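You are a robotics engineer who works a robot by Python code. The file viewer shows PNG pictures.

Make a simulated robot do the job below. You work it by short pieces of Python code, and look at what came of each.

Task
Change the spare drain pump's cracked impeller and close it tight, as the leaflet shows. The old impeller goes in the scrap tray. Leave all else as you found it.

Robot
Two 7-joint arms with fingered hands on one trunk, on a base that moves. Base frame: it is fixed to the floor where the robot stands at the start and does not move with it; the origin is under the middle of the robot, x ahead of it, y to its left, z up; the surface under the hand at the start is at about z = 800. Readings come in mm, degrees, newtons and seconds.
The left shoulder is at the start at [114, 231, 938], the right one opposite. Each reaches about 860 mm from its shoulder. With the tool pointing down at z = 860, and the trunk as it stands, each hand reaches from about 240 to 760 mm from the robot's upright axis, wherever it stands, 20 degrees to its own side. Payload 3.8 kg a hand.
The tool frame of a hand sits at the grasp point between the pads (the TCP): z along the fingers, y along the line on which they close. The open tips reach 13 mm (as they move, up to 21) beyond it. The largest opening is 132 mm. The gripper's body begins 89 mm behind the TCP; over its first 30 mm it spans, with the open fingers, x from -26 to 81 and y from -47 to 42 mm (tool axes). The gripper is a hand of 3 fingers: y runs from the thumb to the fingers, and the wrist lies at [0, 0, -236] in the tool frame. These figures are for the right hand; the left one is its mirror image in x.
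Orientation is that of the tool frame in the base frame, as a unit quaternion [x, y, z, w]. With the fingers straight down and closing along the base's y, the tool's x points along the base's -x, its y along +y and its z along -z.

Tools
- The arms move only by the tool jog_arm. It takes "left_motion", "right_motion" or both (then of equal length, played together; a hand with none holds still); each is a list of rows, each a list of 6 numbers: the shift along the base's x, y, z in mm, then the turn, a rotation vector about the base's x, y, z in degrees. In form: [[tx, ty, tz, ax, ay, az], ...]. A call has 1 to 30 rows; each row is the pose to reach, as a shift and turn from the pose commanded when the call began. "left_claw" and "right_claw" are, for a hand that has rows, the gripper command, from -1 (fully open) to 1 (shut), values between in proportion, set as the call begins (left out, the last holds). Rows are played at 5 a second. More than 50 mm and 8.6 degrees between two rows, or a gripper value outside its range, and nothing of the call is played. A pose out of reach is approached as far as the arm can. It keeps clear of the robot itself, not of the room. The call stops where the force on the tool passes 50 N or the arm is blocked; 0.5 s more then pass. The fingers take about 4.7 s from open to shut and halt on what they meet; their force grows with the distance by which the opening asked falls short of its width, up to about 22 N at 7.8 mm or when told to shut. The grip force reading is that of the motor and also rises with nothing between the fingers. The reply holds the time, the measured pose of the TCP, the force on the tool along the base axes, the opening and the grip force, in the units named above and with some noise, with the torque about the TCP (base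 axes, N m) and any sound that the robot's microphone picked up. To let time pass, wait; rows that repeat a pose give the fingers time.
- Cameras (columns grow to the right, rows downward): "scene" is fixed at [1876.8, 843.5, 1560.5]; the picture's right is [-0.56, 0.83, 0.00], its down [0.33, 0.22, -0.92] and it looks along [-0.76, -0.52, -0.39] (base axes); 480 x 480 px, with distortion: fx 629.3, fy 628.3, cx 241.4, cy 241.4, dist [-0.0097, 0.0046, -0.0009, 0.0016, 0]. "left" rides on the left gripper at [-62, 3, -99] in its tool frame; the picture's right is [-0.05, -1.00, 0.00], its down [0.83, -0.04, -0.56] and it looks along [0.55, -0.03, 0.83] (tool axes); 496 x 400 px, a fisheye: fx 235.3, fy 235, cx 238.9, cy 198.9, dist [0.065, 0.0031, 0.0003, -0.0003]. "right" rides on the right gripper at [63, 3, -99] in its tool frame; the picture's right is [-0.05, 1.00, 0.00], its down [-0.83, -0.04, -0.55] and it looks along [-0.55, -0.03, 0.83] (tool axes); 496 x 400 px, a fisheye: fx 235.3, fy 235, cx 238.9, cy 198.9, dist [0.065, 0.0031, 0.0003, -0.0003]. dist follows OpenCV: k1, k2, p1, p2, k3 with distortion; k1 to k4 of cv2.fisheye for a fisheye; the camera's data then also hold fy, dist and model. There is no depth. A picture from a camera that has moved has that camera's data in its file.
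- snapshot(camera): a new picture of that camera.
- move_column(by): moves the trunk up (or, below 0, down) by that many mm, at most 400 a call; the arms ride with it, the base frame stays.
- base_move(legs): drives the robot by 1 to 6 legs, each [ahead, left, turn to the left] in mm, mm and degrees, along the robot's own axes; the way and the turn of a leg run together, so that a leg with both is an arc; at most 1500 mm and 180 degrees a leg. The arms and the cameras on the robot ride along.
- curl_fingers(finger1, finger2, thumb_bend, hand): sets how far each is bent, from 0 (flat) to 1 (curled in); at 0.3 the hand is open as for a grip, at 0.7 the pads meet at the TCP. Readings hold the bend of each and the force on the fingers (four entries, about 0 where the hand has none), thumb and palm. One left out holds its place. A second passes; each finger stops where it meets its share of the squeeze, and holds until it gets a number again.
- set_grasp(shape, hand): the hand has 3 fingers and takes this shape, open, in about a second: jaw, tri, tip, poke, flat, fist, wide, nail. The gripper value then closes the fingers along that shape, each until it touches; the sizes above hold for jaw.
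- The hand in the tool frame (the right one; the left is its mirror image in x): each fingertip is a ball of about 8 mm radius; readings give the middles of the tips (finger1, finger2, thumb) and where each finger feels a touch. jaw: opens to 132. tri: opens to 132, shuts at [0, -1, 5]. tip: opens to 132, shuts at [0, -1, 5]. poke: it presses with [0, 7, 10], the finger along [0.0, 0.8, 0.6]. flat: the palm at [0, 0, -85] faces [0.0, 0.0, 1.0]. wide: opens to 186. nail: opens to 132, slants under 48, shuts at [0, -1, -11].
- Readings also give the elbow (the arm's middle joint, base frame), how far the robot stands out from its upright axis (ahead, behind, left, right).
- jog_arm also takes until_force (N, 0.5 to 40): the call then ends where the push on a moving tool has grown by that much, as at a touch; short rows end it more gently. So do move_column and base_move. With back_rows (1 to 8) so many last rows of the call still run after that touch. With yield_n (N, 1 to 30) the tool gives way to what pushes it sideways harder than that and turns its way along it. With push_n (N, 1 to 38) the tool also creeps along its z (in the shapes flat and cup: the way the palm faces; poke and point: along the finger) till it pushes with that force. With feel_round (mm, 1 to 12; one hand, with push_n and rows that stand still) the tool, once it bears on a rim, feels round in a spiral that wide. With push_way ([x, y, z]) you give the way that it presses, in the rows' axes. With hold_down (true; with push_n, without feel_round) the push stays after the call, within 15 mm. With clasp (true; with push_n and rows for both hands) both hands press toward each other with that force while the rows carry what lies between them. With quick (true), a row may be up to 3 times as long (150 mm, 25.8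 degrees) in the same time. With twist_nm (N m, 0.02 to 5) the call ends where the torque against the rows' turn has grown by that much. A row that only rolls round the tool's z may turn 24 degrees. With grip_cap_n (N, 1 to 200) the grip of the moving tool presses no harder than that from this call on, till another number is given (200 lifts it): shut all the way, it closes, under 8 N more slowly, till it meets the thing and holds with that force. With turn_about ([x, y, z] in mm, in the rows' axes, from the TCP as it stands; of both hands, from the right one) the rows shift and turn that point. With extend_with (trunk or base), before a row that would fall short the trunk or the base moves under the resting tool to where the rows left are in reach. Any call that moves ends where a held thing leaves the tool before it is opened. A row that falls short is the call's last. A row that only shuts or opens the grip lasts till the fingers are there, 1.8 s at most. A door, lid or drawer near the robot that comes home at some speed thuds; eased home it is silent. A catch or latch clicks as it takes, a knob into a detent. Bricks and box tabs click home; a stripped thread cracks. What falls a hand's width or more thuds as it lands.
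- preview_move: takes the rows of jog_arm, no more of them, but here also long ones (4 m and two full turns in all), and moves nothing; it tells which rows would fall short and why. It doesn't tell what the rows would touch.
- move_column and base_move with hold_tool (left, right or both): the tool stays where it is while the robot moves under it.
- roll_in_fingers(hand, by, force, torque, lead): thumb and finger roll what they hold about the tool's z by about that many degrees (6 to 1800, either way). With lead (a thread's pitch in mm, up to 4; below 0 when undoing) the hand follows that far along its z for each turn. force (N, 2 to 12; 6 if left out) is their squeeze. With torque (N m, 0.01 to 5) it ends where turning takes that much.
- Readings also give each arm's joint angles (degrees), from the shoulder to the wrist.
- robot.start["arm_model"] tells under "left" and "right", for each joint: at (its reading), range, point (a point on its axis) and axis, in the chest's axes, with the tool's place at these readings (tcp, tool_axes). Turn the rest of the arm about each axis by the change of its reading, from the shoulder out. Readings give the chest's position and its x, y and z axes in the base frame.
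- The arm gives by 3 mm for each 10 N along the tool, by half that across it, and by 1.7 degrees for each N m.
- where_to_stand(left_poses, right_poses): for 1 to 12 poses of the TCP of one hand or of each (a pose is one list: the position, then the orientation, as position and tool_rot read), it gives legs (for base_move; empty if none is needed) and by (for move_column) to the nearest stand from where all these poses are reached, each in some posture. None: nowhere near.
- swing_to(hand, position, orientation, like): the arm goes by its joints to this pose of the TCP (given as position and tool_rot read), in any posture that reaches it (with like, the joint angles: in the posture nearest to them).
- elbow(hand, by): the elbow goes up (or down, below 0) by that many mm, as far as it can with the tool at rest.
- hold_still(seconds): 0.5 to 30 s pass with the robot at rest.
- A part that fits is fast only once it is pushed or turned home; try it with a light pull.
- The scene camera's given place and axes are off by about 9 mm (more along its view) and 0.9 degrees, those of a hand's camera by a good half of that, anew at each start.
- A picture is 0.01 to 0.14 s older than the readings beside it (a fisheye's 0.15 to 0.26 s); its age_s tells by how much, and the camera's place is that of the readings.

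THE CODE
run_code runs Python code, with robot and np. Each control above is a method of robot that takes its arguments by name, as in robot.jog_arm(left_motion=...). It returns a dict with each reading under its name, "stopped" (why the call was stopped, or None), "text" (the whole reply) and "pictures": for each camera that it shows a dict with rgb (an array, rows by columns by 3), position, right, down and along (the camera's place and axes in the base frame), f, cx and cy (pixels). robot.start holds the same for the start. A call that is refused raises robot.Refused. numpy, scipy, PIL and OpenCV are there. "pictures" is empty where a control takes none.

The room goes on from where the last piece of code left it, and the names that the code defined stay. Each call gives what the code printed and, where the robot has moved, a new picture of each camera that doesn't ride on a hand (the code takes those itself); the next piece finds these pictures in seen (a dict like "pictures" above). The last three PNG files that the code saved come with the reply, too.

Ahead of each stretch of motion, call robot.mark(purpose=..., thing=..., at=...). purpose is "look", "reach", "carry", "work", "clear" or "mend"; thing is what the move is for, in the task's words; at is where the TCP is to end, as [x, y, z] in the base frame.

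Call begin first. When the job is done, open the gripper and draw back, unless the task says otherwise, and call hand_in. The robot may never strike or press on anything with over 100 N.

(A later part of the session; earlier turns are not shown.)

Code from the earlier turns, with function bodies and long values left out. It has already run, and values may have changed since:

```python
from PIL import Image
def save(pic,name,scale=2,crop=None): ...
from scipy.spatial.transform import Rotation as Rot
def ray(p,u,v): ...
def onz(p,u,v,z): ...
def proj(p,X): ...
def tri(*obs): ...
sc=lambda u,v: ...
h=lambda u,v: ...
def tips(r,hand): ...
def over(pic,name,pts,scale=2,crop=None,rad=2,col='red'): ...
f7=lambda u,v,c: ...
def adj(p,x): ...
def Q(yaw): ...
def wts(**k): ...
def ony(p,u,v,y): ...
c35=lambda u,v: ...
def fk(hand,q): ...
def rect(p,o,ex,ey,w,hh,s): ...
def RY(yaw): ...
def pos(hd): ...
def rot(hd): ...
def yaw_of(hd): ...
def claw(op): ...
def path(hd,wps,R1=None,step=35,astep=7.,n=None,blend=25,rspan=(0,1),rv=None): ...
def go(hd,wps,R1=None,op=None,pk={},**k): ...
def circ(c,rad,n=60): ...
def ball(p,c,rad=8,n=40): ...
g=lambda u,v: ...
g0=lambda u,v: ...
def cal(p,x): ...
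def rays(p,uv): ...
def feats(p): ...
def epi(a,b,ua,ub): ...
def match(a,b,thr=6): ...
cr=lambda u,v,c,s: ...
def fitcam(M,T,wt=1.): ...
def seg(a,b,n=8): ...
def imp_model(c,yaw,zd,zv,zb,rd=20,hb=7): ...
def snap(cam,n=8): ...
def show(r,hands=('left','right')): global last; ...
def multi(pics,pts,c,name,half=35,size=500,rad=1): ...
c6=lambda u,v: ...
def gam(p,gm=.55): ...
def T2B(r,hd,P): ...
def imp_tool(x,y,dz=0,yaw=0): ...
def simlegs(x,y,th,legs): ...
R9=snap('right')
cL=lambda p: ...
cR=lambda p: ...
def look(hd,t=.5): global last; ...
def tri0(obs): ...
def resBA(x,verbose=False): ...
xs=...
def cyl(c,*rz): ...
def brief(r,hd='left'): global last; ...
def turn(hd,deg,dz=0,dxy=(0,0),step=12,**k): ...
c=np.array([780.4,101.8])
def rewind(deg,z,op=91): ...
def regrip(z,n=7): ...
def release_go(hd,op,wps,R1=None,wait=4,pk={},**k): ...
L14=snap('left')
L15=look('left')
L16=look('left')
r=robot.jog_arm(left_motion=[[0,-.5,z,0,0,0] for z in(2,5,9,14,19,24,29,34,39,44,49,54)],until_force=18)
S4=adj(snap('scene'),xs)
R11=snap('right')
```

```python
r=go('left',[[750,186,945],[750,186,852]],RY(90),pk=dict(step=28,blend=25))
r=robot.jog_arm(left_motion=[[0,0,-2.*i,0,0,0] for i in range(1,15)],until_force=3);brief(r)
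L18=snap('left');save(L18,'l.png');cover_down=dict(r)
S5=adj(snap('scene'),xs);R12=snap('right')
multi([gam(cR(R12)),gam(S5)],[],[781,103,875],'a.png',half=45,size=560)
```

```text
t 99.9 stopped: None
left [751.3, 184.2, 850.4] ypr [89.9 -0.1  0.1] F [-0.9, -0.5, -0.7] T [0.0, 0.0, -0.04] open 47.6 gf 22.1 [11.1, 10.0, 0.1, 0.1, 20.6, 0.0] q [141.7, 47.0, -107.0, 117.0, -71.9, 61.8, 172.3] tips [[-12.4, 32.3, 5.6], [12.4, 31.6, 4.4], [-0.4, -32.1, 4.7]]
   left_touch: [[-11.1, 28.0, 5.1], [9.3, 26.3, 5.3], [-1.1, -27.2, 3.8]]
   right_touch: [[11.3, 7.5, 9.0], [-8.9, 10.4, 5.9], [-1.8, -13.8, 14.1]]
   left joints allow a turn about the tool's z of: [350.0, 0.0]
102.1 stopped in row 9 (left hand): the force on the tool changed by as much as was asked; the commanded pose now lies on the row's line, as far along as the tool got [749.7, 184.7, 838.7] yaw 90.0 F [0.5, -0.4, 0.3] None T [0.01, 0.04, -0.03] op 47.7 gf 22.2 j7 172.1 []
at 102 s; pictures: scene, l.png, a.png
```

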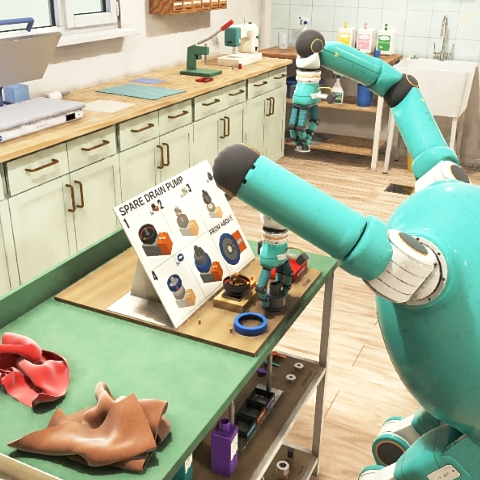

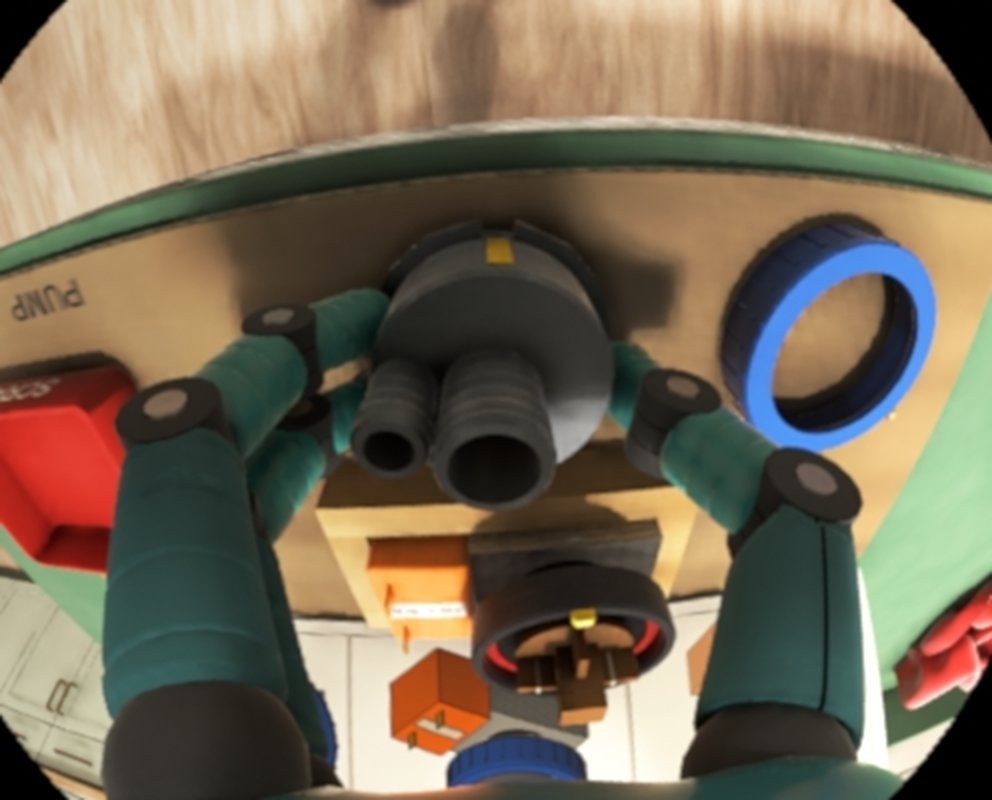

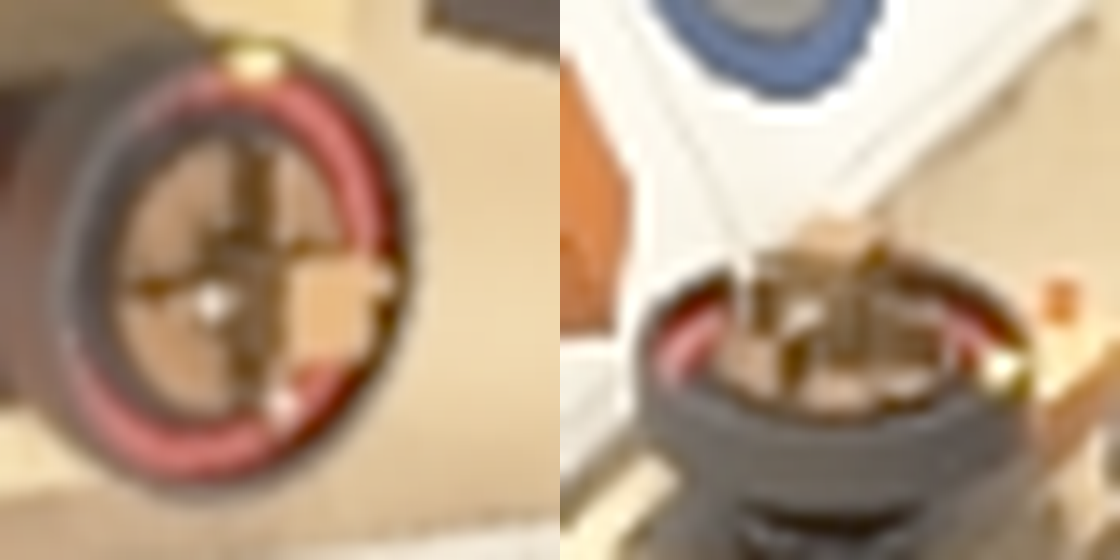

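```python
robot.mark(purpose='clear',thing='pump cover',at=[750,185,900])
r=release_go('left',68,[pos('left')+[0,0,62]],wait=5,pk=dict(step=20))
L19=snap('left');L19['r']=r
robot.mark(purpose='reach',thing='old impeller',at=[781.5,100.5,890])
r=go('left',[[753,178,928],[781.5,100.5,928],[781.5,100.5,915]],RY(98),op=44,pk=dict(blend=20,step=22))
L20=look('left',1.);brief(last)
M=imp_model([781.3,100.4],8,866,878,888.5,19.3,6.75)
multi([gam(cL(L20)),gam(cL(L18)),gam(cR(R12)),gam(S5)],np.vstack([M,cyl([781.3,100.4],(33,868))]),[781,101,875],'a.png',half=42)
multi([gam(cL(L20)),gam(cL(L19))],[],[781,101,875],'b.png',half=42,size=560)
```

```text
105.3 None [749.9, 186.2, 901.3] yaw 90.0 F [-0.7, 0.5, 0.5] None T [-0.04, -0.02, -0.01] op 67.6 gf 0.1 j7 168.0 []
t 107.2 stopped: None
left [780.1, 100.0, 914.0] ypr [97.9  0.3 -0.4] F [-0.4, 0.6, 1.1] T [-0.04, -0.01, 0.02] open 43.9 gf 0.1 [0.0, 0.1, 0.0, 0.1, 0.1, 0.0] q [145.1, 49.3, -107.7, 99.0, -61.4, 70.7, 159.4] tips [[-11.1, 29.8, 5.2], [12.1, 29.9, 4.7], [0.4, -31.0, 4.3]]
   right_touch: [[11.5, 7.3, 8.5], [-10.0, 11.1, 6.2], [-2.2, -14.3, 14.4]]
   left joints allow a turn about the tool's z of: [340.0, -40.0]
108.2 None [780.2, 100.1, 914.2] yaw 97.9 F [0.4, -0.8, -0.4] [-0.26, -0.01, 0.15] T [0.01, 0.0, -0.03] op 43.8 gf 0.0 j7 159.5 []
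at 108 s; pictures: scene, a.png, b.png
```

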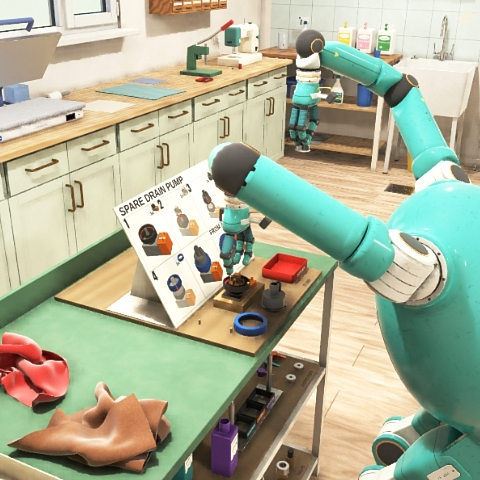

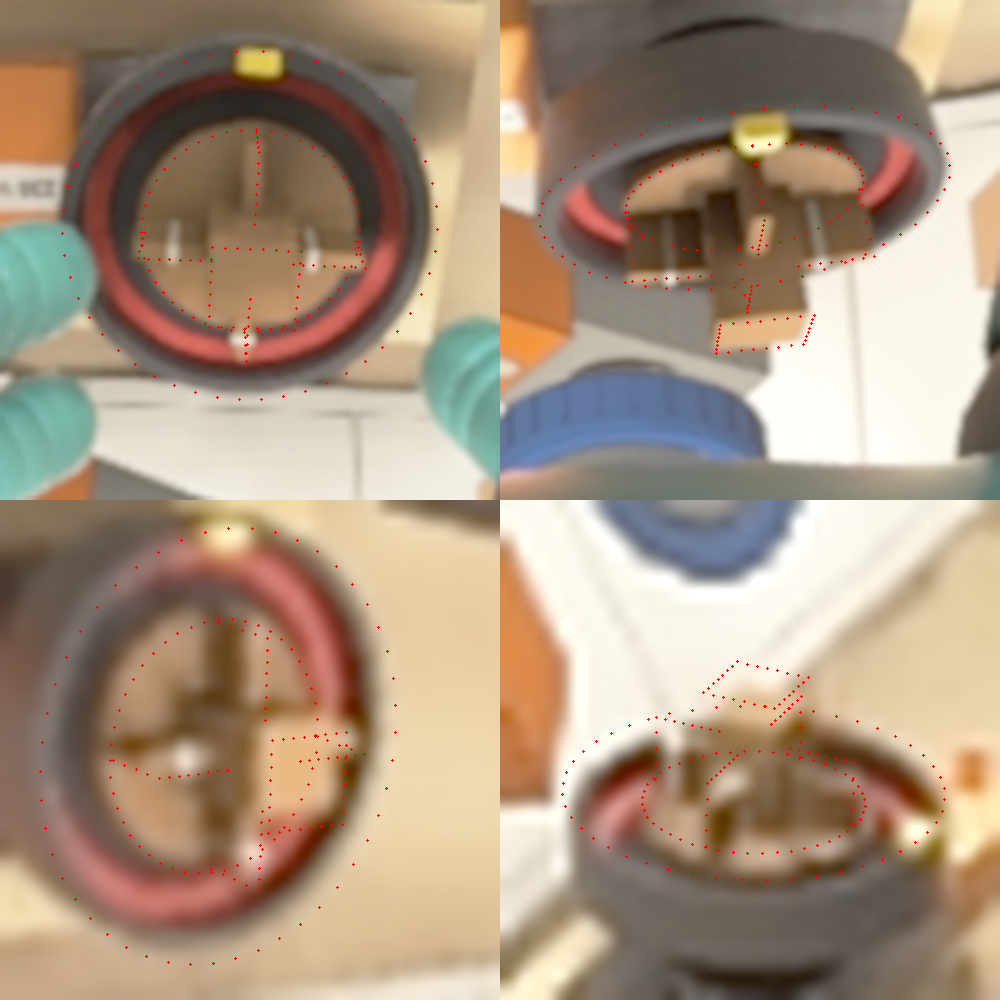

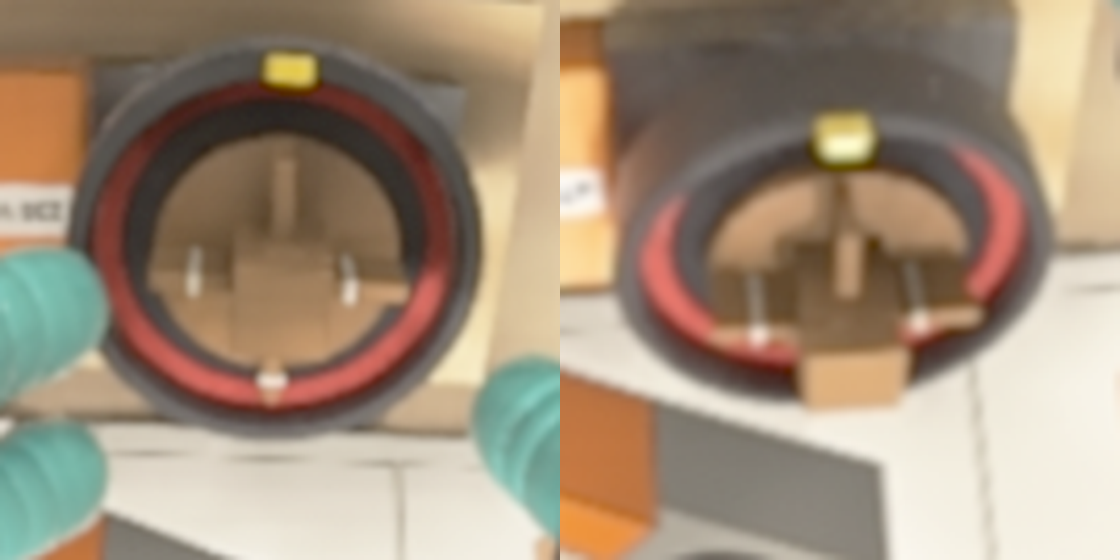

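```python
robot.mark(purpose='reach',thing='old impeller',at=[788,102,882.5])
r=go('left',[[788,102,899],[788,102,883.3]],RY(98),op=30,pk=dict(step=3.5,blend=6),until_force=3)
L21=look('left');show(last,('left',))
M=imp_model([780.7,101],8,864,877,887.5,19.3,6.75)
multi([gam(cL(L21)),gam(adj(snap('scene'),xs))],M,[783,101,875],'b.png',half=45,size=560)
```

```text
t 110.8 stopped: None
left [790.1, 102.1, 883.6] ypr [97.9 -0.2 -0.1] F [0.0, 0.1, 0.2] T [0.0, 0.0, 0.0] open 30.0 gf 0.0 [0.0, 0.0, 0.0, 0.0, 0.1, 0.0] q [143.1, 49.4, -110.4, 100.9, -63.3, 66.6, 159.7] tips [[-12.5, 22.9, 5.3], [11.2, 21.8, 6.3], [-0.2, -25.1, 3.9]]
   right_touch: [[11.1, 8.0, 9.1], [-8.8, 11.1, 6.0], [-2.3, -13.8, 14.0]]
   left joints allow a turn about the tool's z of: [340.0, -40.0]
t 111.3 stopped: None
left [790.1, 102.1, 883.6] ypr [97.9 -0.2 -0.1] F [0.4, 0.2, -0.2] T [0.0, 0.0, -0.01] open 30.0 gf 0.1 [0.0, 0.0, 0.0, 0.1, 0.0, 0.1] q [143.1, 49.4, -110.4, 100.9, -63.3, 66.6, 159.7] tips [[-12.5, 22.9, 5.3], [11.2, 21.8, 6.3], [-0.2, -25.1, 3.9]]
   left_mean force: [-0.1, -0.42, 0.27]
   right_mean force: [-0.28, 0.32, 0.3]
   right_touch: [[10.8, 7.8, 9.1], [-8.7, 10.9, 5.6], [-1.7, -14.0, 13.9]]
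at 111 s; pictures: scene, b.png
```

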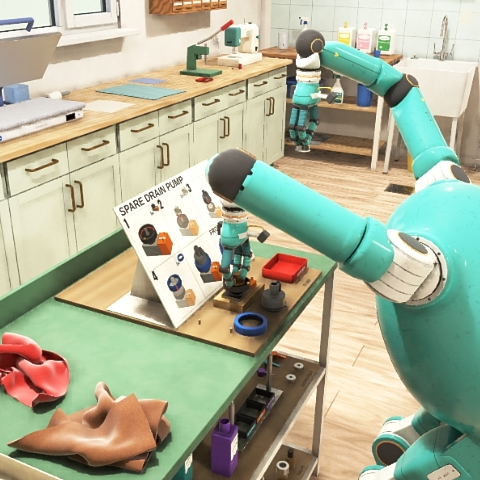

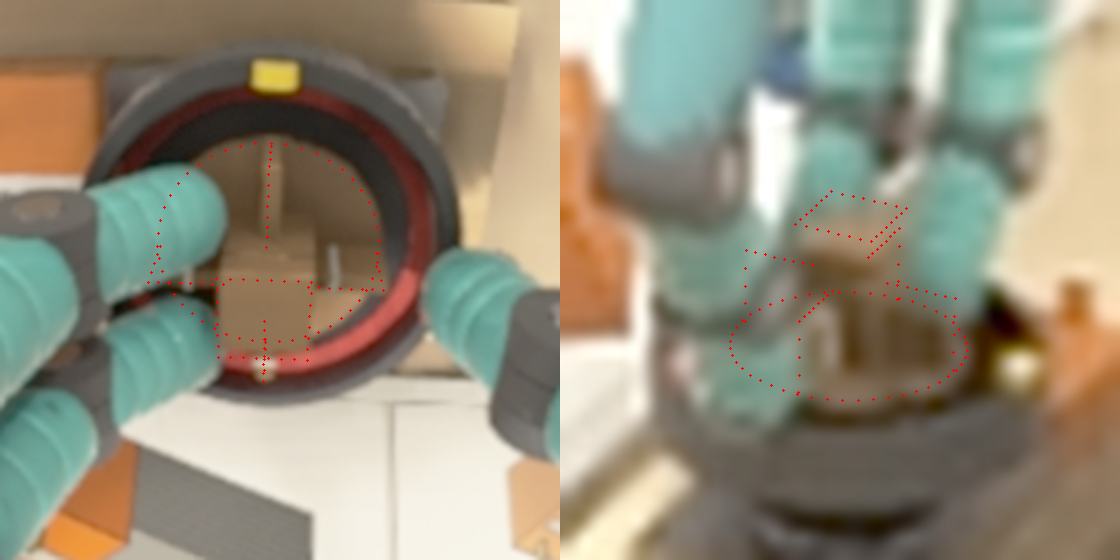

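```python
r=robot.jog_arm(left_motion=[[-0.6,-0.1,-0.8,0,0,0]]*7,left_claw=1);show(r,('left',))
L22=look('left');brief(last);old_seat=dict(last)
multi([gam(cL(L22)),gam(adj(snap('scene'),xs))],M,[783,101,875],'b.png',half=45,size=560)
```

```text
t 113.2 stopped: None
left [789.7, 102.2, 883.5] ypr [97.9 -0.2 -0.3] F [1.2, -0.5, 2.4] T [0.03, -0.21, -0.06] open 21.5 gf 13.1 [5.2, 6.0, 0.0, 0.0, 10.7, 0.1] q [143.2, 49.1, -110.4, 100.7, -63.3, 66.8, 159.8] tips [[-11.8, 20.1, 4.7], [11.6, 15.1, 5.1], [0.1, -22.0, 3.9]]
   left_mean force: [0.33, -0.38, 2.53]
   left_touch: [[-7.6, 15.0, 5.1], [8.6, 10.9, 6.2], [-2.2, -24.4, 14.1]]
   right_mean force: [0.14, -0.05, -0.09]
   right_touch: [[10.5, 7.5, 8.9], [-8.0, 10.8, 5.1], [-1.7, -14.3, 13.7]]
   left joints allow a turn about the tool's z of: [340.0, -40.0]
113.7 None [789.8, 102.2, 883.6] yaw 97.9 F [0.7, -0.7, 2.8] [0.85, -0.64, 2.83] T [0.06, -0.21, -0.08] op 21.3 gf 17.4 j7 159.8 []
at 114 s; pictures: scene, b.png
```

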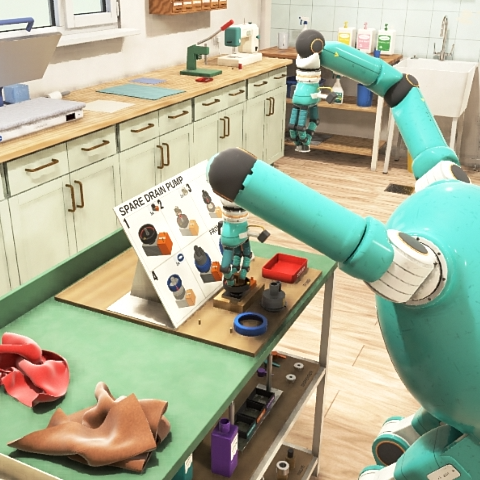

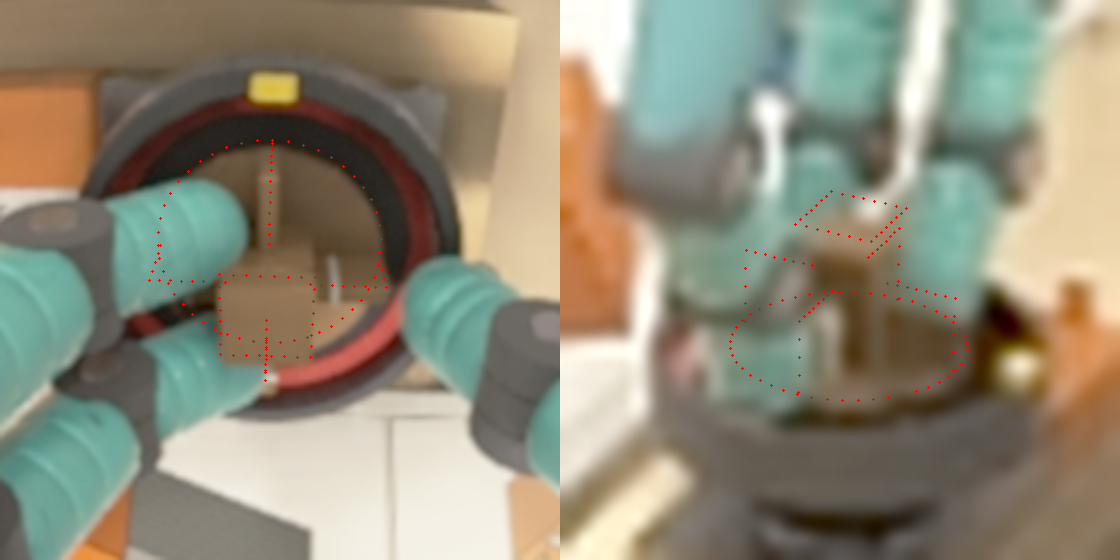

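```python
robot.mark(purpose='mend',thing='old impeller',at=[789,102,885.5])
r=robot.jog_arm(left_motion=[[0]*6,[0]*6,[-.4,0,1,0,0,0]]+[[-.8,0,2,0,0,0]]*5,left_claw=1,grip_cap_n=4);show(r,('left',))
L23=look('left');show(last,('left',))
multi([gam(cL(L23)),gam(adj(snap('scene'),xs))],M,[783,101,875],'b.png',half=45,size=560)
```

```text
t 115.8 stopped: None
left [786.5, 102.1, 884.3] ypr [98.  -0.2  0.1] F [-0.1, -1.1, -0.4] T [-0.01, 0.01, 0.01] open 20.7 gf 3.8 [1.9, 3.8, 0.0, 0.1, 3.2, 0.0] q [143.2, 49.2, -110.2, 100.7, -63.2, 66.7, 159.8] tips [[-11.5, 18.6, 4.5], [12.0, 13.6, 4.2], [0.3, -18.8, 3.3]]
   left_mean force: [-0.05, -0.93, -0.11]
   left_touch: [[-7.8, 13.8, 5.5], [8.6, 10.4, 6.0], [-0.6, -12.4, 5.2]]
   right_mean force: [0.18, 0.02, 0.06]
   right_touch: [[10.8, 7.6, 9.3], [-9.1, 10.3, 6.5], [-2.0, -14.3, 14.1]]
   left joints allow a turn about the tool's z of: [340.0, -40.0]
t 116.3 stopped: None
left [786.5, 102.1, 884.4] ypr [98.  -0.2  0.1] F [0.2, -1.7, -0.2] T [0.01, -0.07, 0.01] open 20.7 gf 4.2 [2.0, 3.8, 0.1, 0.1, 3.1, 0.1] q [143.2, 49.2, -110.2, 100.7, -63.2, 66.7, 159.8] tips [[-11.5, 18.6, 4.5], [12.0, 13.6, 4.2], [0.3, -18.8, 3.3]]
   left_mean force: [0.01, -0.6, 0.17]
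   left_touch: [[-7.7, 14.0, 5.3], [7.4, 9.5, 6.2], [-1.0, -12.3, 5.7]]
   right_mean force: [0.01, -0.07, 0.2]
   right_touch: [[10.9, 8.0, 9.0], [-9.3, 11.0, 6.5], [-1.9, -14.3, 13.3]]
at 116 s; pictures: scene, b.png
```

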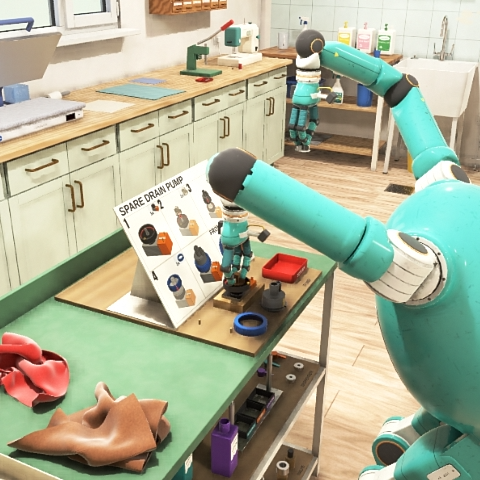

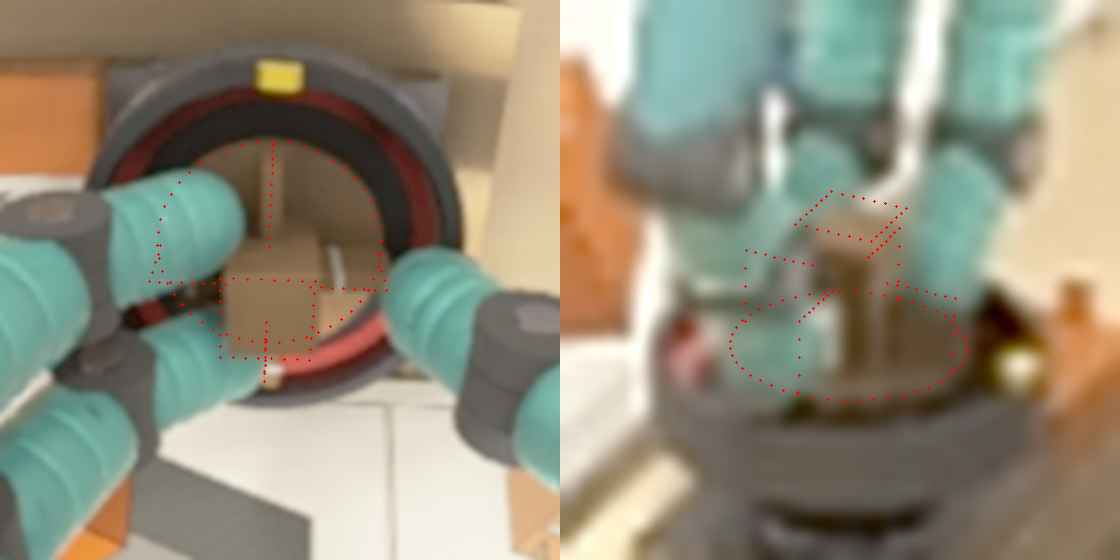

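```python
robot.mark(purpose='work',thing='old impeller',at=[787,102,925])
r=robot.jog_arm(left_motion=[[0]*6]*5+[[0,0,z,0,0,0] for z in(1,2,3.5,5)],left_claw=1,grip_cap_n=18);show(r,('left',))
L24=snap('left')
multi([gam(cL(L24)),gam(adj(snap('scene'),xs))],M,[783,101,875],'b.png',half=45,size=560)
```

```text
t 118.6 stopped: None
left [784.8, 101.6, 889.0] ypr [97.7  0.  -0.2] F [-2.7, -0.9, -3.0] T [-0.06, -0.11, -0.1] open 16.8 gf 17.9 [7.3, 7.3, 0.0, 0.0, 11.7, 0.1] q [143.6, 49.2, -109.9, 100.5, -62.9, 67.3, 159.5] tips [[-11.9, 18.1, 5.4], [11.7, 8.0, 3.1], [-0.2, -12.7, 0.3]]
   left_touch: [[-8.5, 13.4, 5.0], [8.5, 7.0, 8.2], [-2.7, -13.3, 10.9]]
   right_touch: [[11.4, 8.6, 9.4], [-8.4, 10.0, 6.3], [-1.9, -14.1, 13.6]]
   left joints allow a turn about the tool's z of: [340.0, -40.0]
at 119 s; pictures: scene, b.png
```

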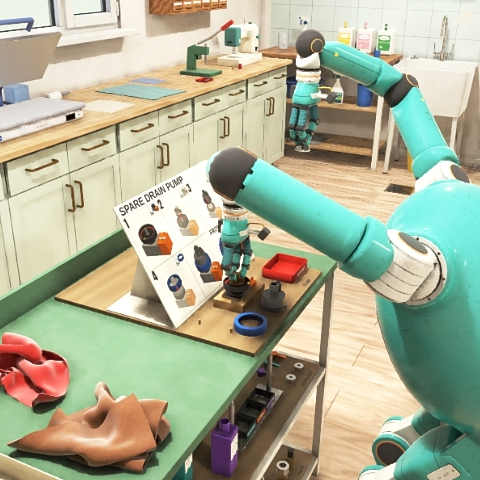

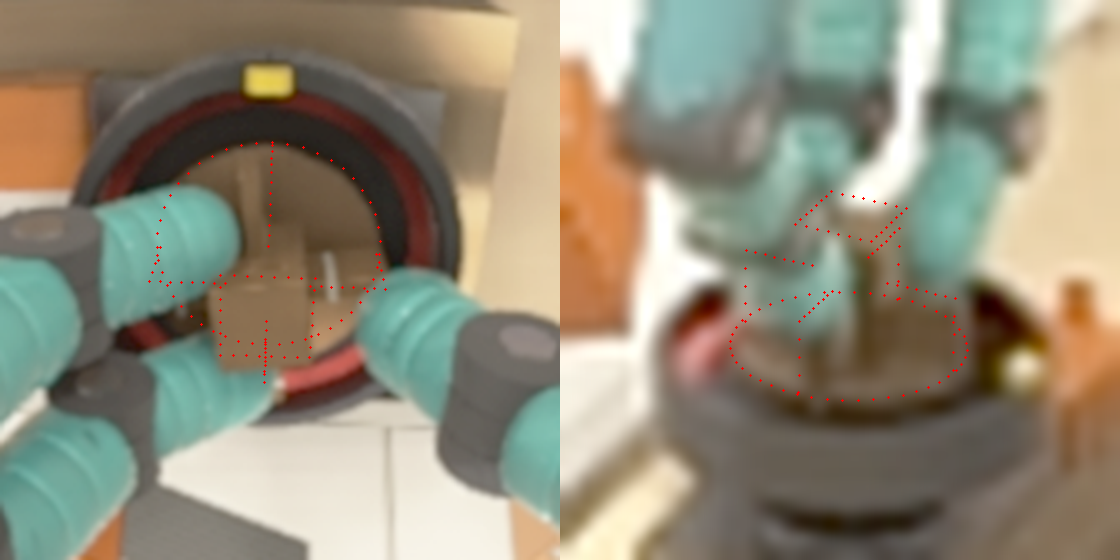

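```python
r=robot.jog_arm(left_motion=[[-.4,0,z,0,0,0] for z in(1.5,3,5,7,9)]);show(r,('left',))
L25=snap('left')
multi([gam(cL(L25)),gam(adj(snap('scene'),xs))],M,[783,101,875],'b.png',half=45,size=560)
```

```text
t 119.9 stopped: None
left [787.0, 100.5, 896.1] ypr [97.9 -0.1 -0.1] F [-2.1, -1.0, -7.3] T [-0.05, -0.09, -0.07] open 11.9 gf 18.3 [7.0, 7.8, 0.0, 0.0, 9.3, 0.1] q [144.2, 49.5, -109.5, 100.3, -62.3, 68.1, 159.3] tips [[-12.5, 17.1, 5.1], [11.3, 7.1, 4.4], [0.4, -11.9, 1.9]]
   left_touch: [[-8.1, 12.5, 5.6], [6.5, 6.3, 9.4], [-3.3, -14.0, 13.2]]
   right_touch: [[10.8, 7.7, 8.7], [-8.8, 10.8, 5.7], [-1.4, -13.7, 13.9]]
   left joints allow a turn about the tool's z of: [340.0, -40.0]
at 120 s; pictures: scene, b.png
```

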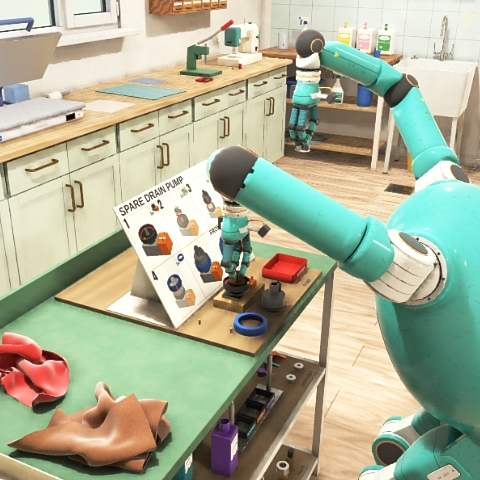

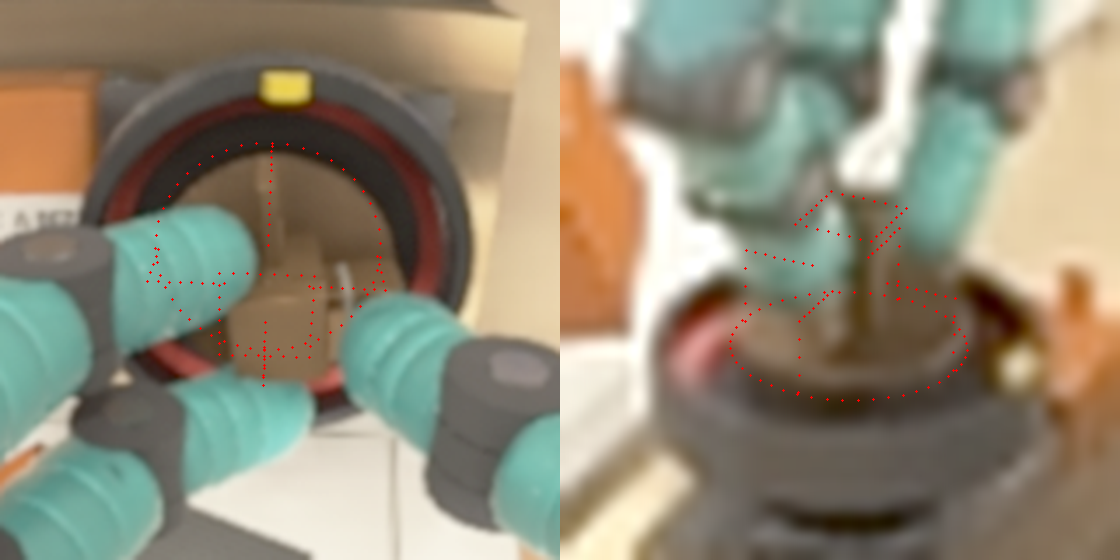

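```python
r=robot.jog_arm(left_motion=[[-.3,0,z,0,0,0] for z in(1,2,3,4,4,4)]);show(r,('left',))
L26=snap('left')
multi([gam(cL(L26)),gam(adj(snap('scene'),xs))],M,[783,101,875],'b.png',half=45,size=560)
```

```text
t 121.2 stopped: None
left [786.8, 102.7, 900.0] ypr [97.9 -0.1 -0.1] F [-2.9, -0.3, -6.9] T [-0.04, -0.02, -0.09] open 11.8 gf 17.6 [7.0, 8.2, 0.0, 0.0, 9.2, 0.1] q [144.5, 49.7, -109.3, 100.3, -62.0, 68.5, 159.2] tips [[-12.5, 17.1, 5.1], [11.3, 7.1, 4.4], [0.4, -11.9, 1.9]]
   left_mean force: [-2.12, -0.59, -7.09]
   left_touch: [[-8.7, 11.8, 5.6], [6.9, 7.1, 9.1], [-2.6, -14.0, 13.3]]
   right_mean force: [-0.09, 0.04, -0.36]
   right_touch: [[10.7, 8.0, 9.4], [-9.2, 11.4, 6.3], [-2.6, -14.6, 14.4]]
   left joints allow a turn about the tool's z of: [340.0, -40.0]
at 121 s; pictures: scene, b.png
```

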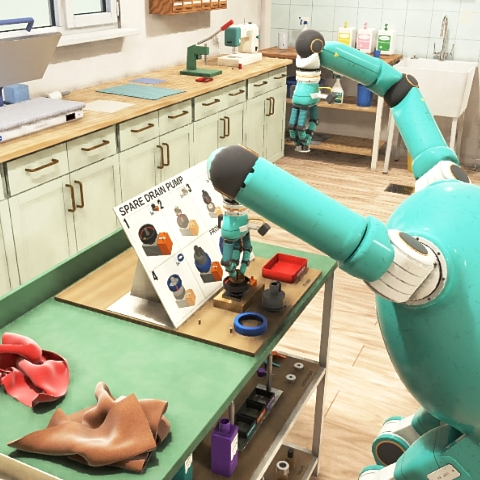

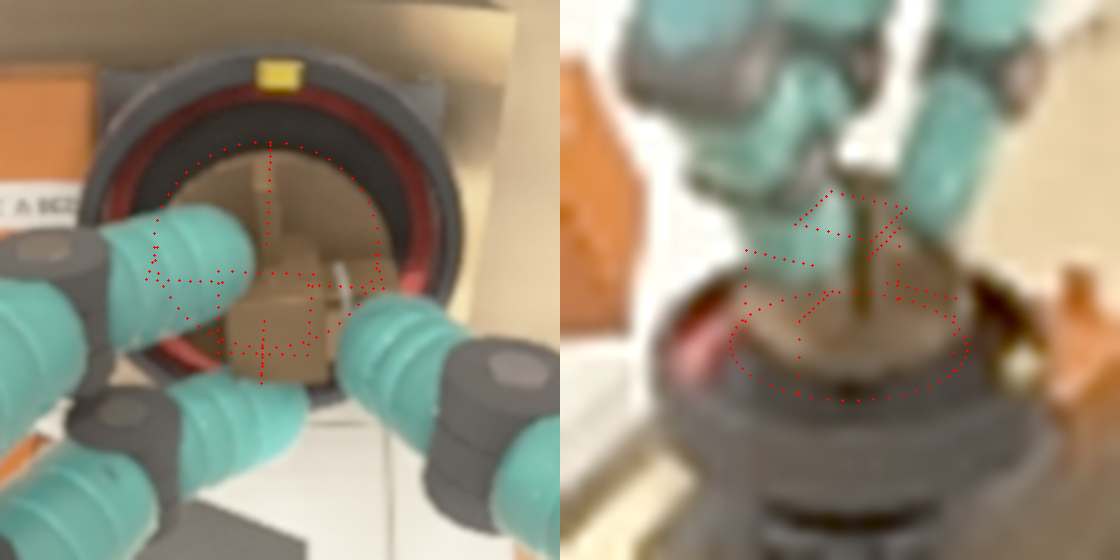

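```python
r=robot.jog_arm(left_motion=[[-min(z/4,1.),0,z,0,0,0] for z in(1.5,3,4.5,6,7.5,9,11,13,16,19)]);show(r,('left',))
L27=snap('left')
multi([gam(cL(L27)),gam(adj(snap('scene'),xs))],[],[783,101,885],'b.png',half=45,size=560)
```

```text
t 123.6 stopped: None
left [786.5, 101.6, 921.3] ypr [97.9 -0.2 -0.1] F [-0.6, -0.1, -0.1] T [-0.01, -0.01, 0.03] open 13.1 gf 12.7 [5.3, 9.1, 0.0, 0.0, 6.7, 0.0] q [146.0, 50.3, -108.1, 99.3, -60.2, 71.1, 158.4] tips [[-11.3, 15.2, 5.4], [12.3, 6.6, 3.6], [-0.3, -13.1, 2.9]]
   left_touch: [[-7.2, 11.2, 4.1], [5.8, 6.5, 9.1], [-3.2, -14.7, 13.6]]
   right_touch: [[11.0, 7.5, 8.6], [-9.4, 11.0, 6.3], [-2.2, -13.5, 14.1]]
   left joints allow a turn about the tool's z of: [340.0, -40.0]
at 124 s; pictures: scene, b.png
```

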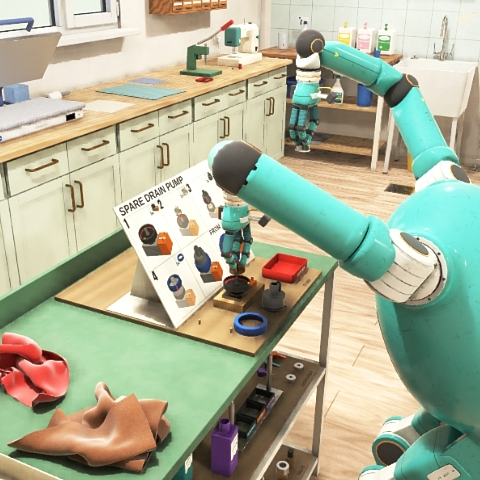

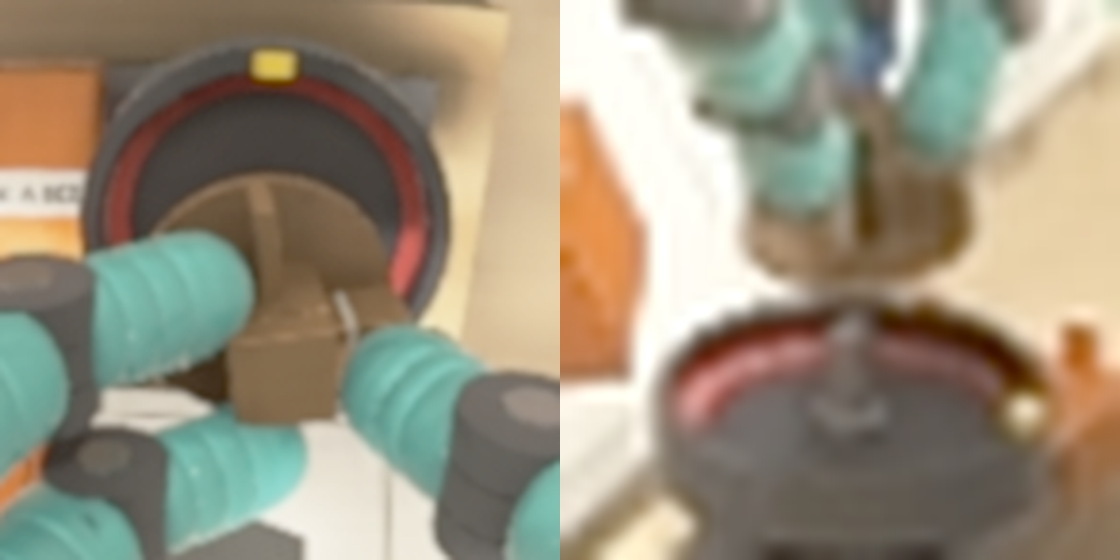

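```python
TRc=np.array([onz(cR(R9),*h(*q),836) for q in[(516,128),(648,107),(661,208),(537,231)]]);print(TRc,TRc.mean(0))
robot.mark(purpose='carry',thing='old impeller',at=[588,114,841])
r=go('left',[[720,105,928],[590,114,895],[588,114,853]],RY(62),pk=dict(step=26,blend=25))
r=robot.jog_arm(left_motion=[[0,0,-2.*i,0,0,0] for i in range(1,10)],until_force=2);show(r,('left',))
L28=snap('left');save(L28,'l.png')
R13=snap('right');S6=adj(snap('scene',16),xs)
multi([gam(cR(R13)),gam(S6)],[],[781,101,868],'b.png',half=36,size=560)
```

```text
[[514.1  158.61 836.  ]
 [623.29 171.08 836.  ]
 [635.54  84.74 836.  ]
 [525.    70.23 836.  ]] [574.48 121.16 836.  ]
t 126.1 stopped: None
left [588.4, 113.2, 852.5] ypr [62.1  0.3 -0.1] F [-0.2, -0.1, -0.2] T [-0.01, -0.01, 0.0] open 13.4 gf 12.7 [5.2, 9.2, 0.0, 0.1, 6.7, 0.0] q [138.8, 17.7, -100.1, 77.5, -64.2, 70.5, 136.3] tips [[-11.3, 15.2, 5.4], [12.3, 6.6, 3.6], [-0.3, -13.1, 2.9]]
   left_touch: [[-7.5, 11.4, 5.6], [6.8, 6.4, 8.6], [-3.8, -15.4, 12.6]]
   right_touch: [[11.0, 8.1, 9.4], [-9.1, 11.8, 5.6], [-2.2, -13.5, 12.6]]
   left joints allow a turn about the tool's z of: [310.0, -70.0]
t 128.2 stopped: stopped in row 8 (left hand): the force on the tool changed by as much as was asked; the commanded pose now lies on the row's line, as far along as the tool got
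left [588.6, 115.1, 841.4] ypr [62.3  0.4 -0.2] F [0.8, 0.1, 0.0] T [0.02, -0.01, -0.02] open 13.3 gf 13.5 [5.7, 9.2, 0.1, 0.1, 7.9, 0.0] q [137.9, 17.4, -100.7, 77.9, -65.0, 69.3, 136.8] tips [[-11.3, 15.2, 5.4], [11.5, 5.8, 2.4], [0.0, -14.4, 2.6]]
   left_touch: [[-8.5, 11.0, 5.4], [5.8, 6.2, 9.1], [-4.2, -14.8, 12.9]]
   right_touch: [[10.5, 7.6, 9.5], [-8.6, 10.9, 6.0], [-1.4, -14.0, 14.3]]
   left joints allow a turn about the tool's z of: [310.0, -70.0]
at 128 s; pictures: scene, l.png, b.png
```

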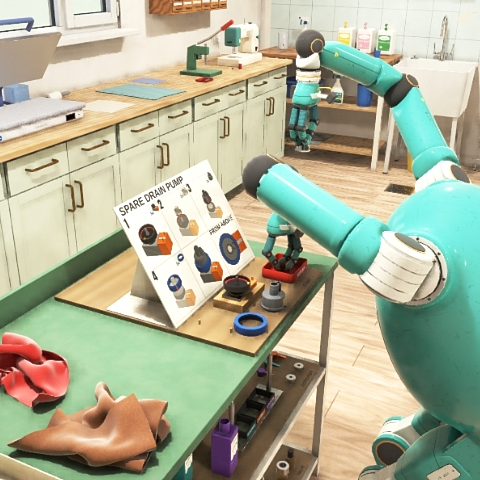

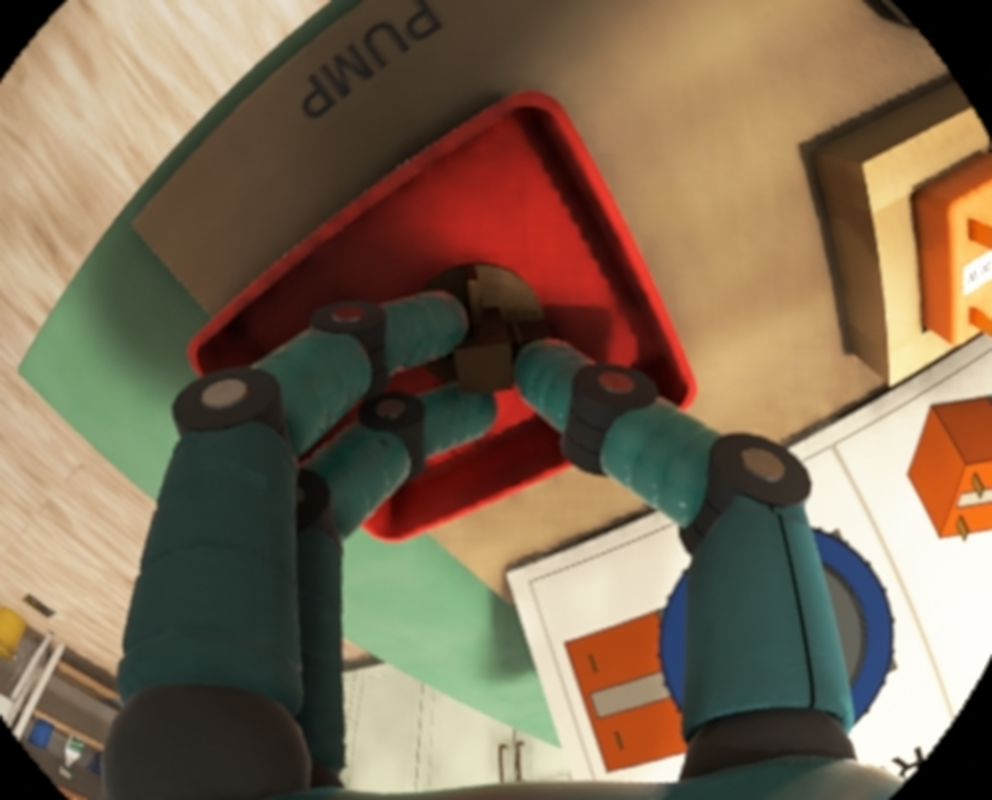

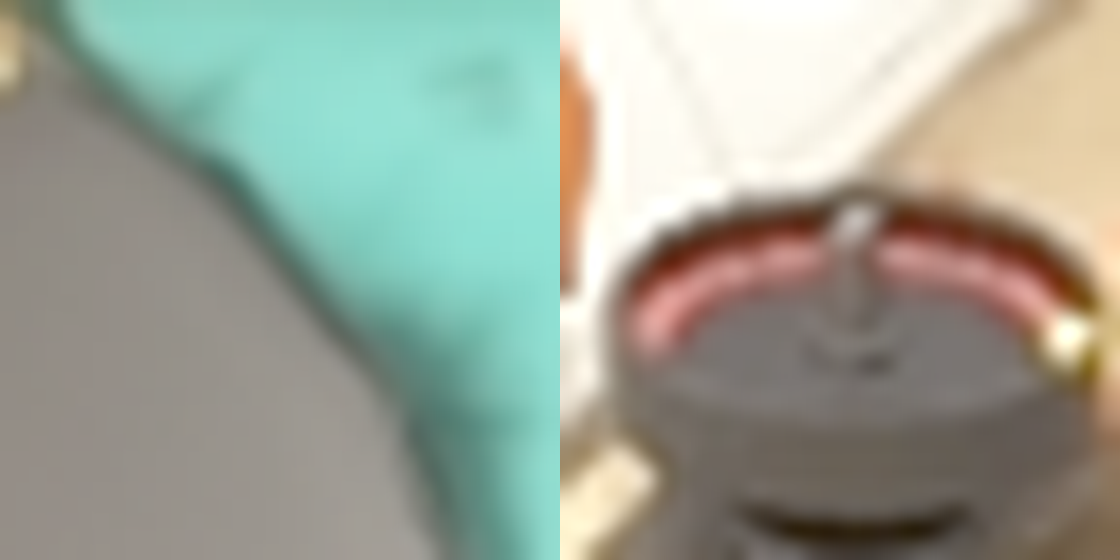

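```python
robot.mark(purpose='clear',thing='old impeller',at=[930,140,880])
r=release_go('left',44,[pos('left')+[0,0,42],[700,112,925],[775,108,922]],RY(50),wait=6,pk=dict(step=26,blend=20,rspan=(.25,1)),grip_cap_n=200)
L29=look('left');brief(last)
multi([gam(cL(L29))],[],[781,101,868],'b.png',half=36,size=900)
save(L29,'l.png')
```

```text
132.5 None [773.4, 107.3, 921.7] yaw 49.9 F [-0.7, -0.5, -0.7] None T [-0.01, 0.01, -0.01] op 43.6 gf 0.0 j7 115.0 []
133.1 None [773.5, 107.2, 921.5] yaw 49.9 F [-0.5, -0.2, -0.5] [0.39, 0.29, -0.18] T [0.04, 0.01, -0.03] op 43.6 gf 0.0 j7 115.0 []
at 133 s; pictures: scene, b.png, l.png
```

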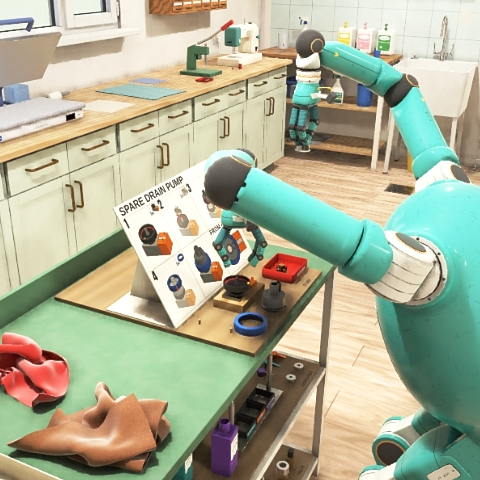

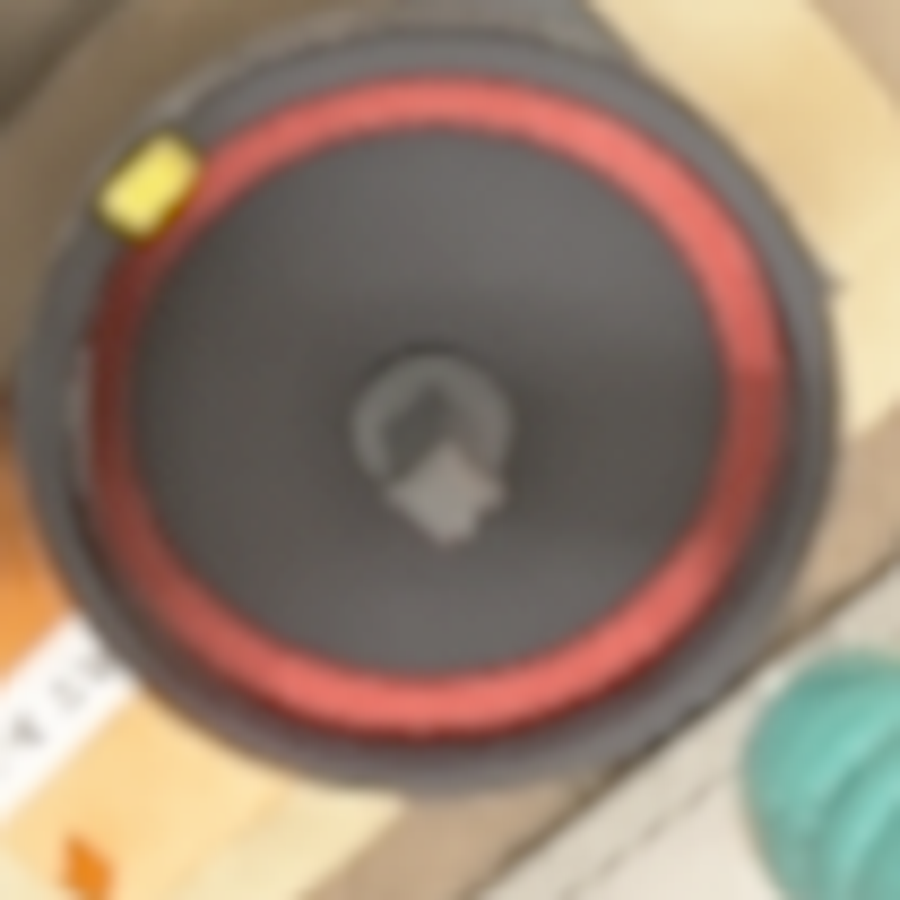

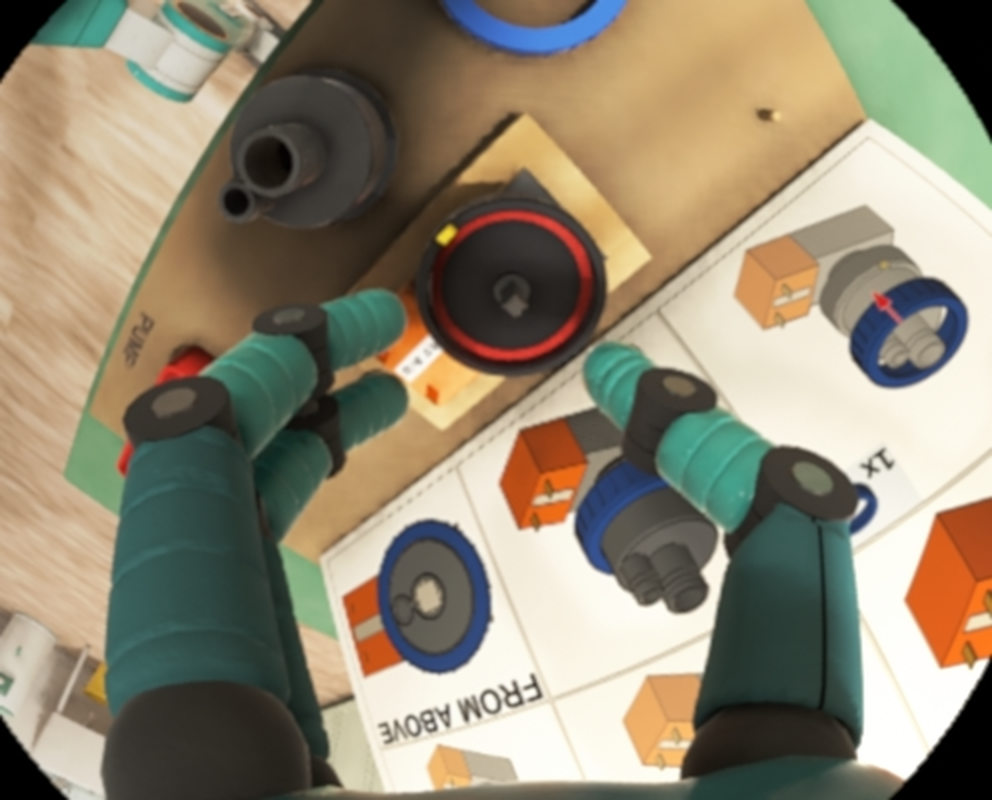

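```python
Image.fromarray(rect(gam(cL(L29)),np.array([781,101,875])+Rot.from_euler('z',8,degrees=True).apply([-36,36,0]),[.990,.139,0],[.139,-.99,0],72,72,10)).save('a.png')
robot.mark(purpose='carry',thing='new impeller',at=[776,101,915])
n=17
lrows=path('left',[[880,130,925],[930,140,880]],RY(12),n=9,blend=30);lrows+= [lrows[-1]]*(n-9)
rrows=path('right',[[660,125,1000],[776,102,950],[776,102,925]],RY(-82),n=n,blend=45)
print(robot.preview_move(left_motion=lrows,right_motion=rrows)['text'])
r=robot.jog_arm(left_motion=lrows,right_motion=rrows);show(r)
R14=look('right');L30=snap('left');S7=adj(snap('scene'),xs);show(last,('right',))
multi([gam(cR(R14)),gam(cL(L30))],[],[781,101,892],'b.png',half=42,size=600)
save(gam(R14),'c.png',8,(190,135,310,245))
```

```text
every row is in reach
left fingertips at the last pose, as now bent (base frame): [[936.0, 172.0, 876.0], [912.0, 167.0, 876.0], [937.0, 110.0, 877.0]]
right fingertips at the last pose, as now bent (base frame): [[783.0, 115.0, 922.0], [793.0, 92.0, 921.0], [764.0, 100.0, 922.0]]
t 136.8 stopped: None
left [931.5, 139.7, 881.8] ypr [12.2 -0.1 -0.1] F [-0.3, -0.2, -0.1] T [0.03, 0.01, 0.03] open 43.6 gf 0.0 [0.0, 0.1, 0.0, 0.0, 0.1, 0.0] q [130.5, 76.1, -98.8, 115.0, -75.2, 76.3, 67.2] tips [[-11.4, 29.9, 5.0], [12.8, 29.1, 5.3], [0.7, -31.2, 4.7]]
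right [776.0, 102.7, 926.3] ypr [-82.1   0.2  -0.3] F [-0.1, 0.3, -0.1] T [-0.06, -0.02, 0.0] open 9.6 gf 10.7 [3.3, 5.9, 0.0, 0.0, 8.3, 0.0] q [138.9, 35.6, -94.1, 86.2, -65.1, 80.0, 165.2] tips [[11.9, 9.0, 3.9], [-12.2, 15.9, 5.5], [0.2, -12.0, 4.6]]
   right_touch: [[11.7, 8.4, 8.2], [-8.6, 10.6, 5.5], [-2.1, -13.7, 14.0]]
   left joints allow a turn about the tool's z of: [240.0, -120.0]
   right joints allow a turn about the tool's z of: [40.0, -340.0]
t 137.3 stopped: None
right [776.0, 102.8, 926.3] ypr [-82.1   0.2  -0.3] F [-0.1, -0.1, 0.1] T [-0.01, -0.02, -0.01] open 9.6 gf 10.5 [3.3, 5.9, 0.1, 0.0, 8.4, 0.1] q [138.9, 35.7, -94.1, 86.3, -65.1, 80.0, 165.2] tips [[11.9, 9.0, 3.9], [-12.2, 15.9, 5.5], [0.2, -12.0, 4.6]]
   left_mean force: [0.28, -0.01, -0.14]
   right_mean force: [-0.37, 0.12, -0.23]
   right_touch: [[11.4, 8.0, 8.2], [-8.4, 10.3, 6.2], [-2.4, -14.1, 14.1]]
at 137 s; pictures: scene, a.png, b.png, c.png
```

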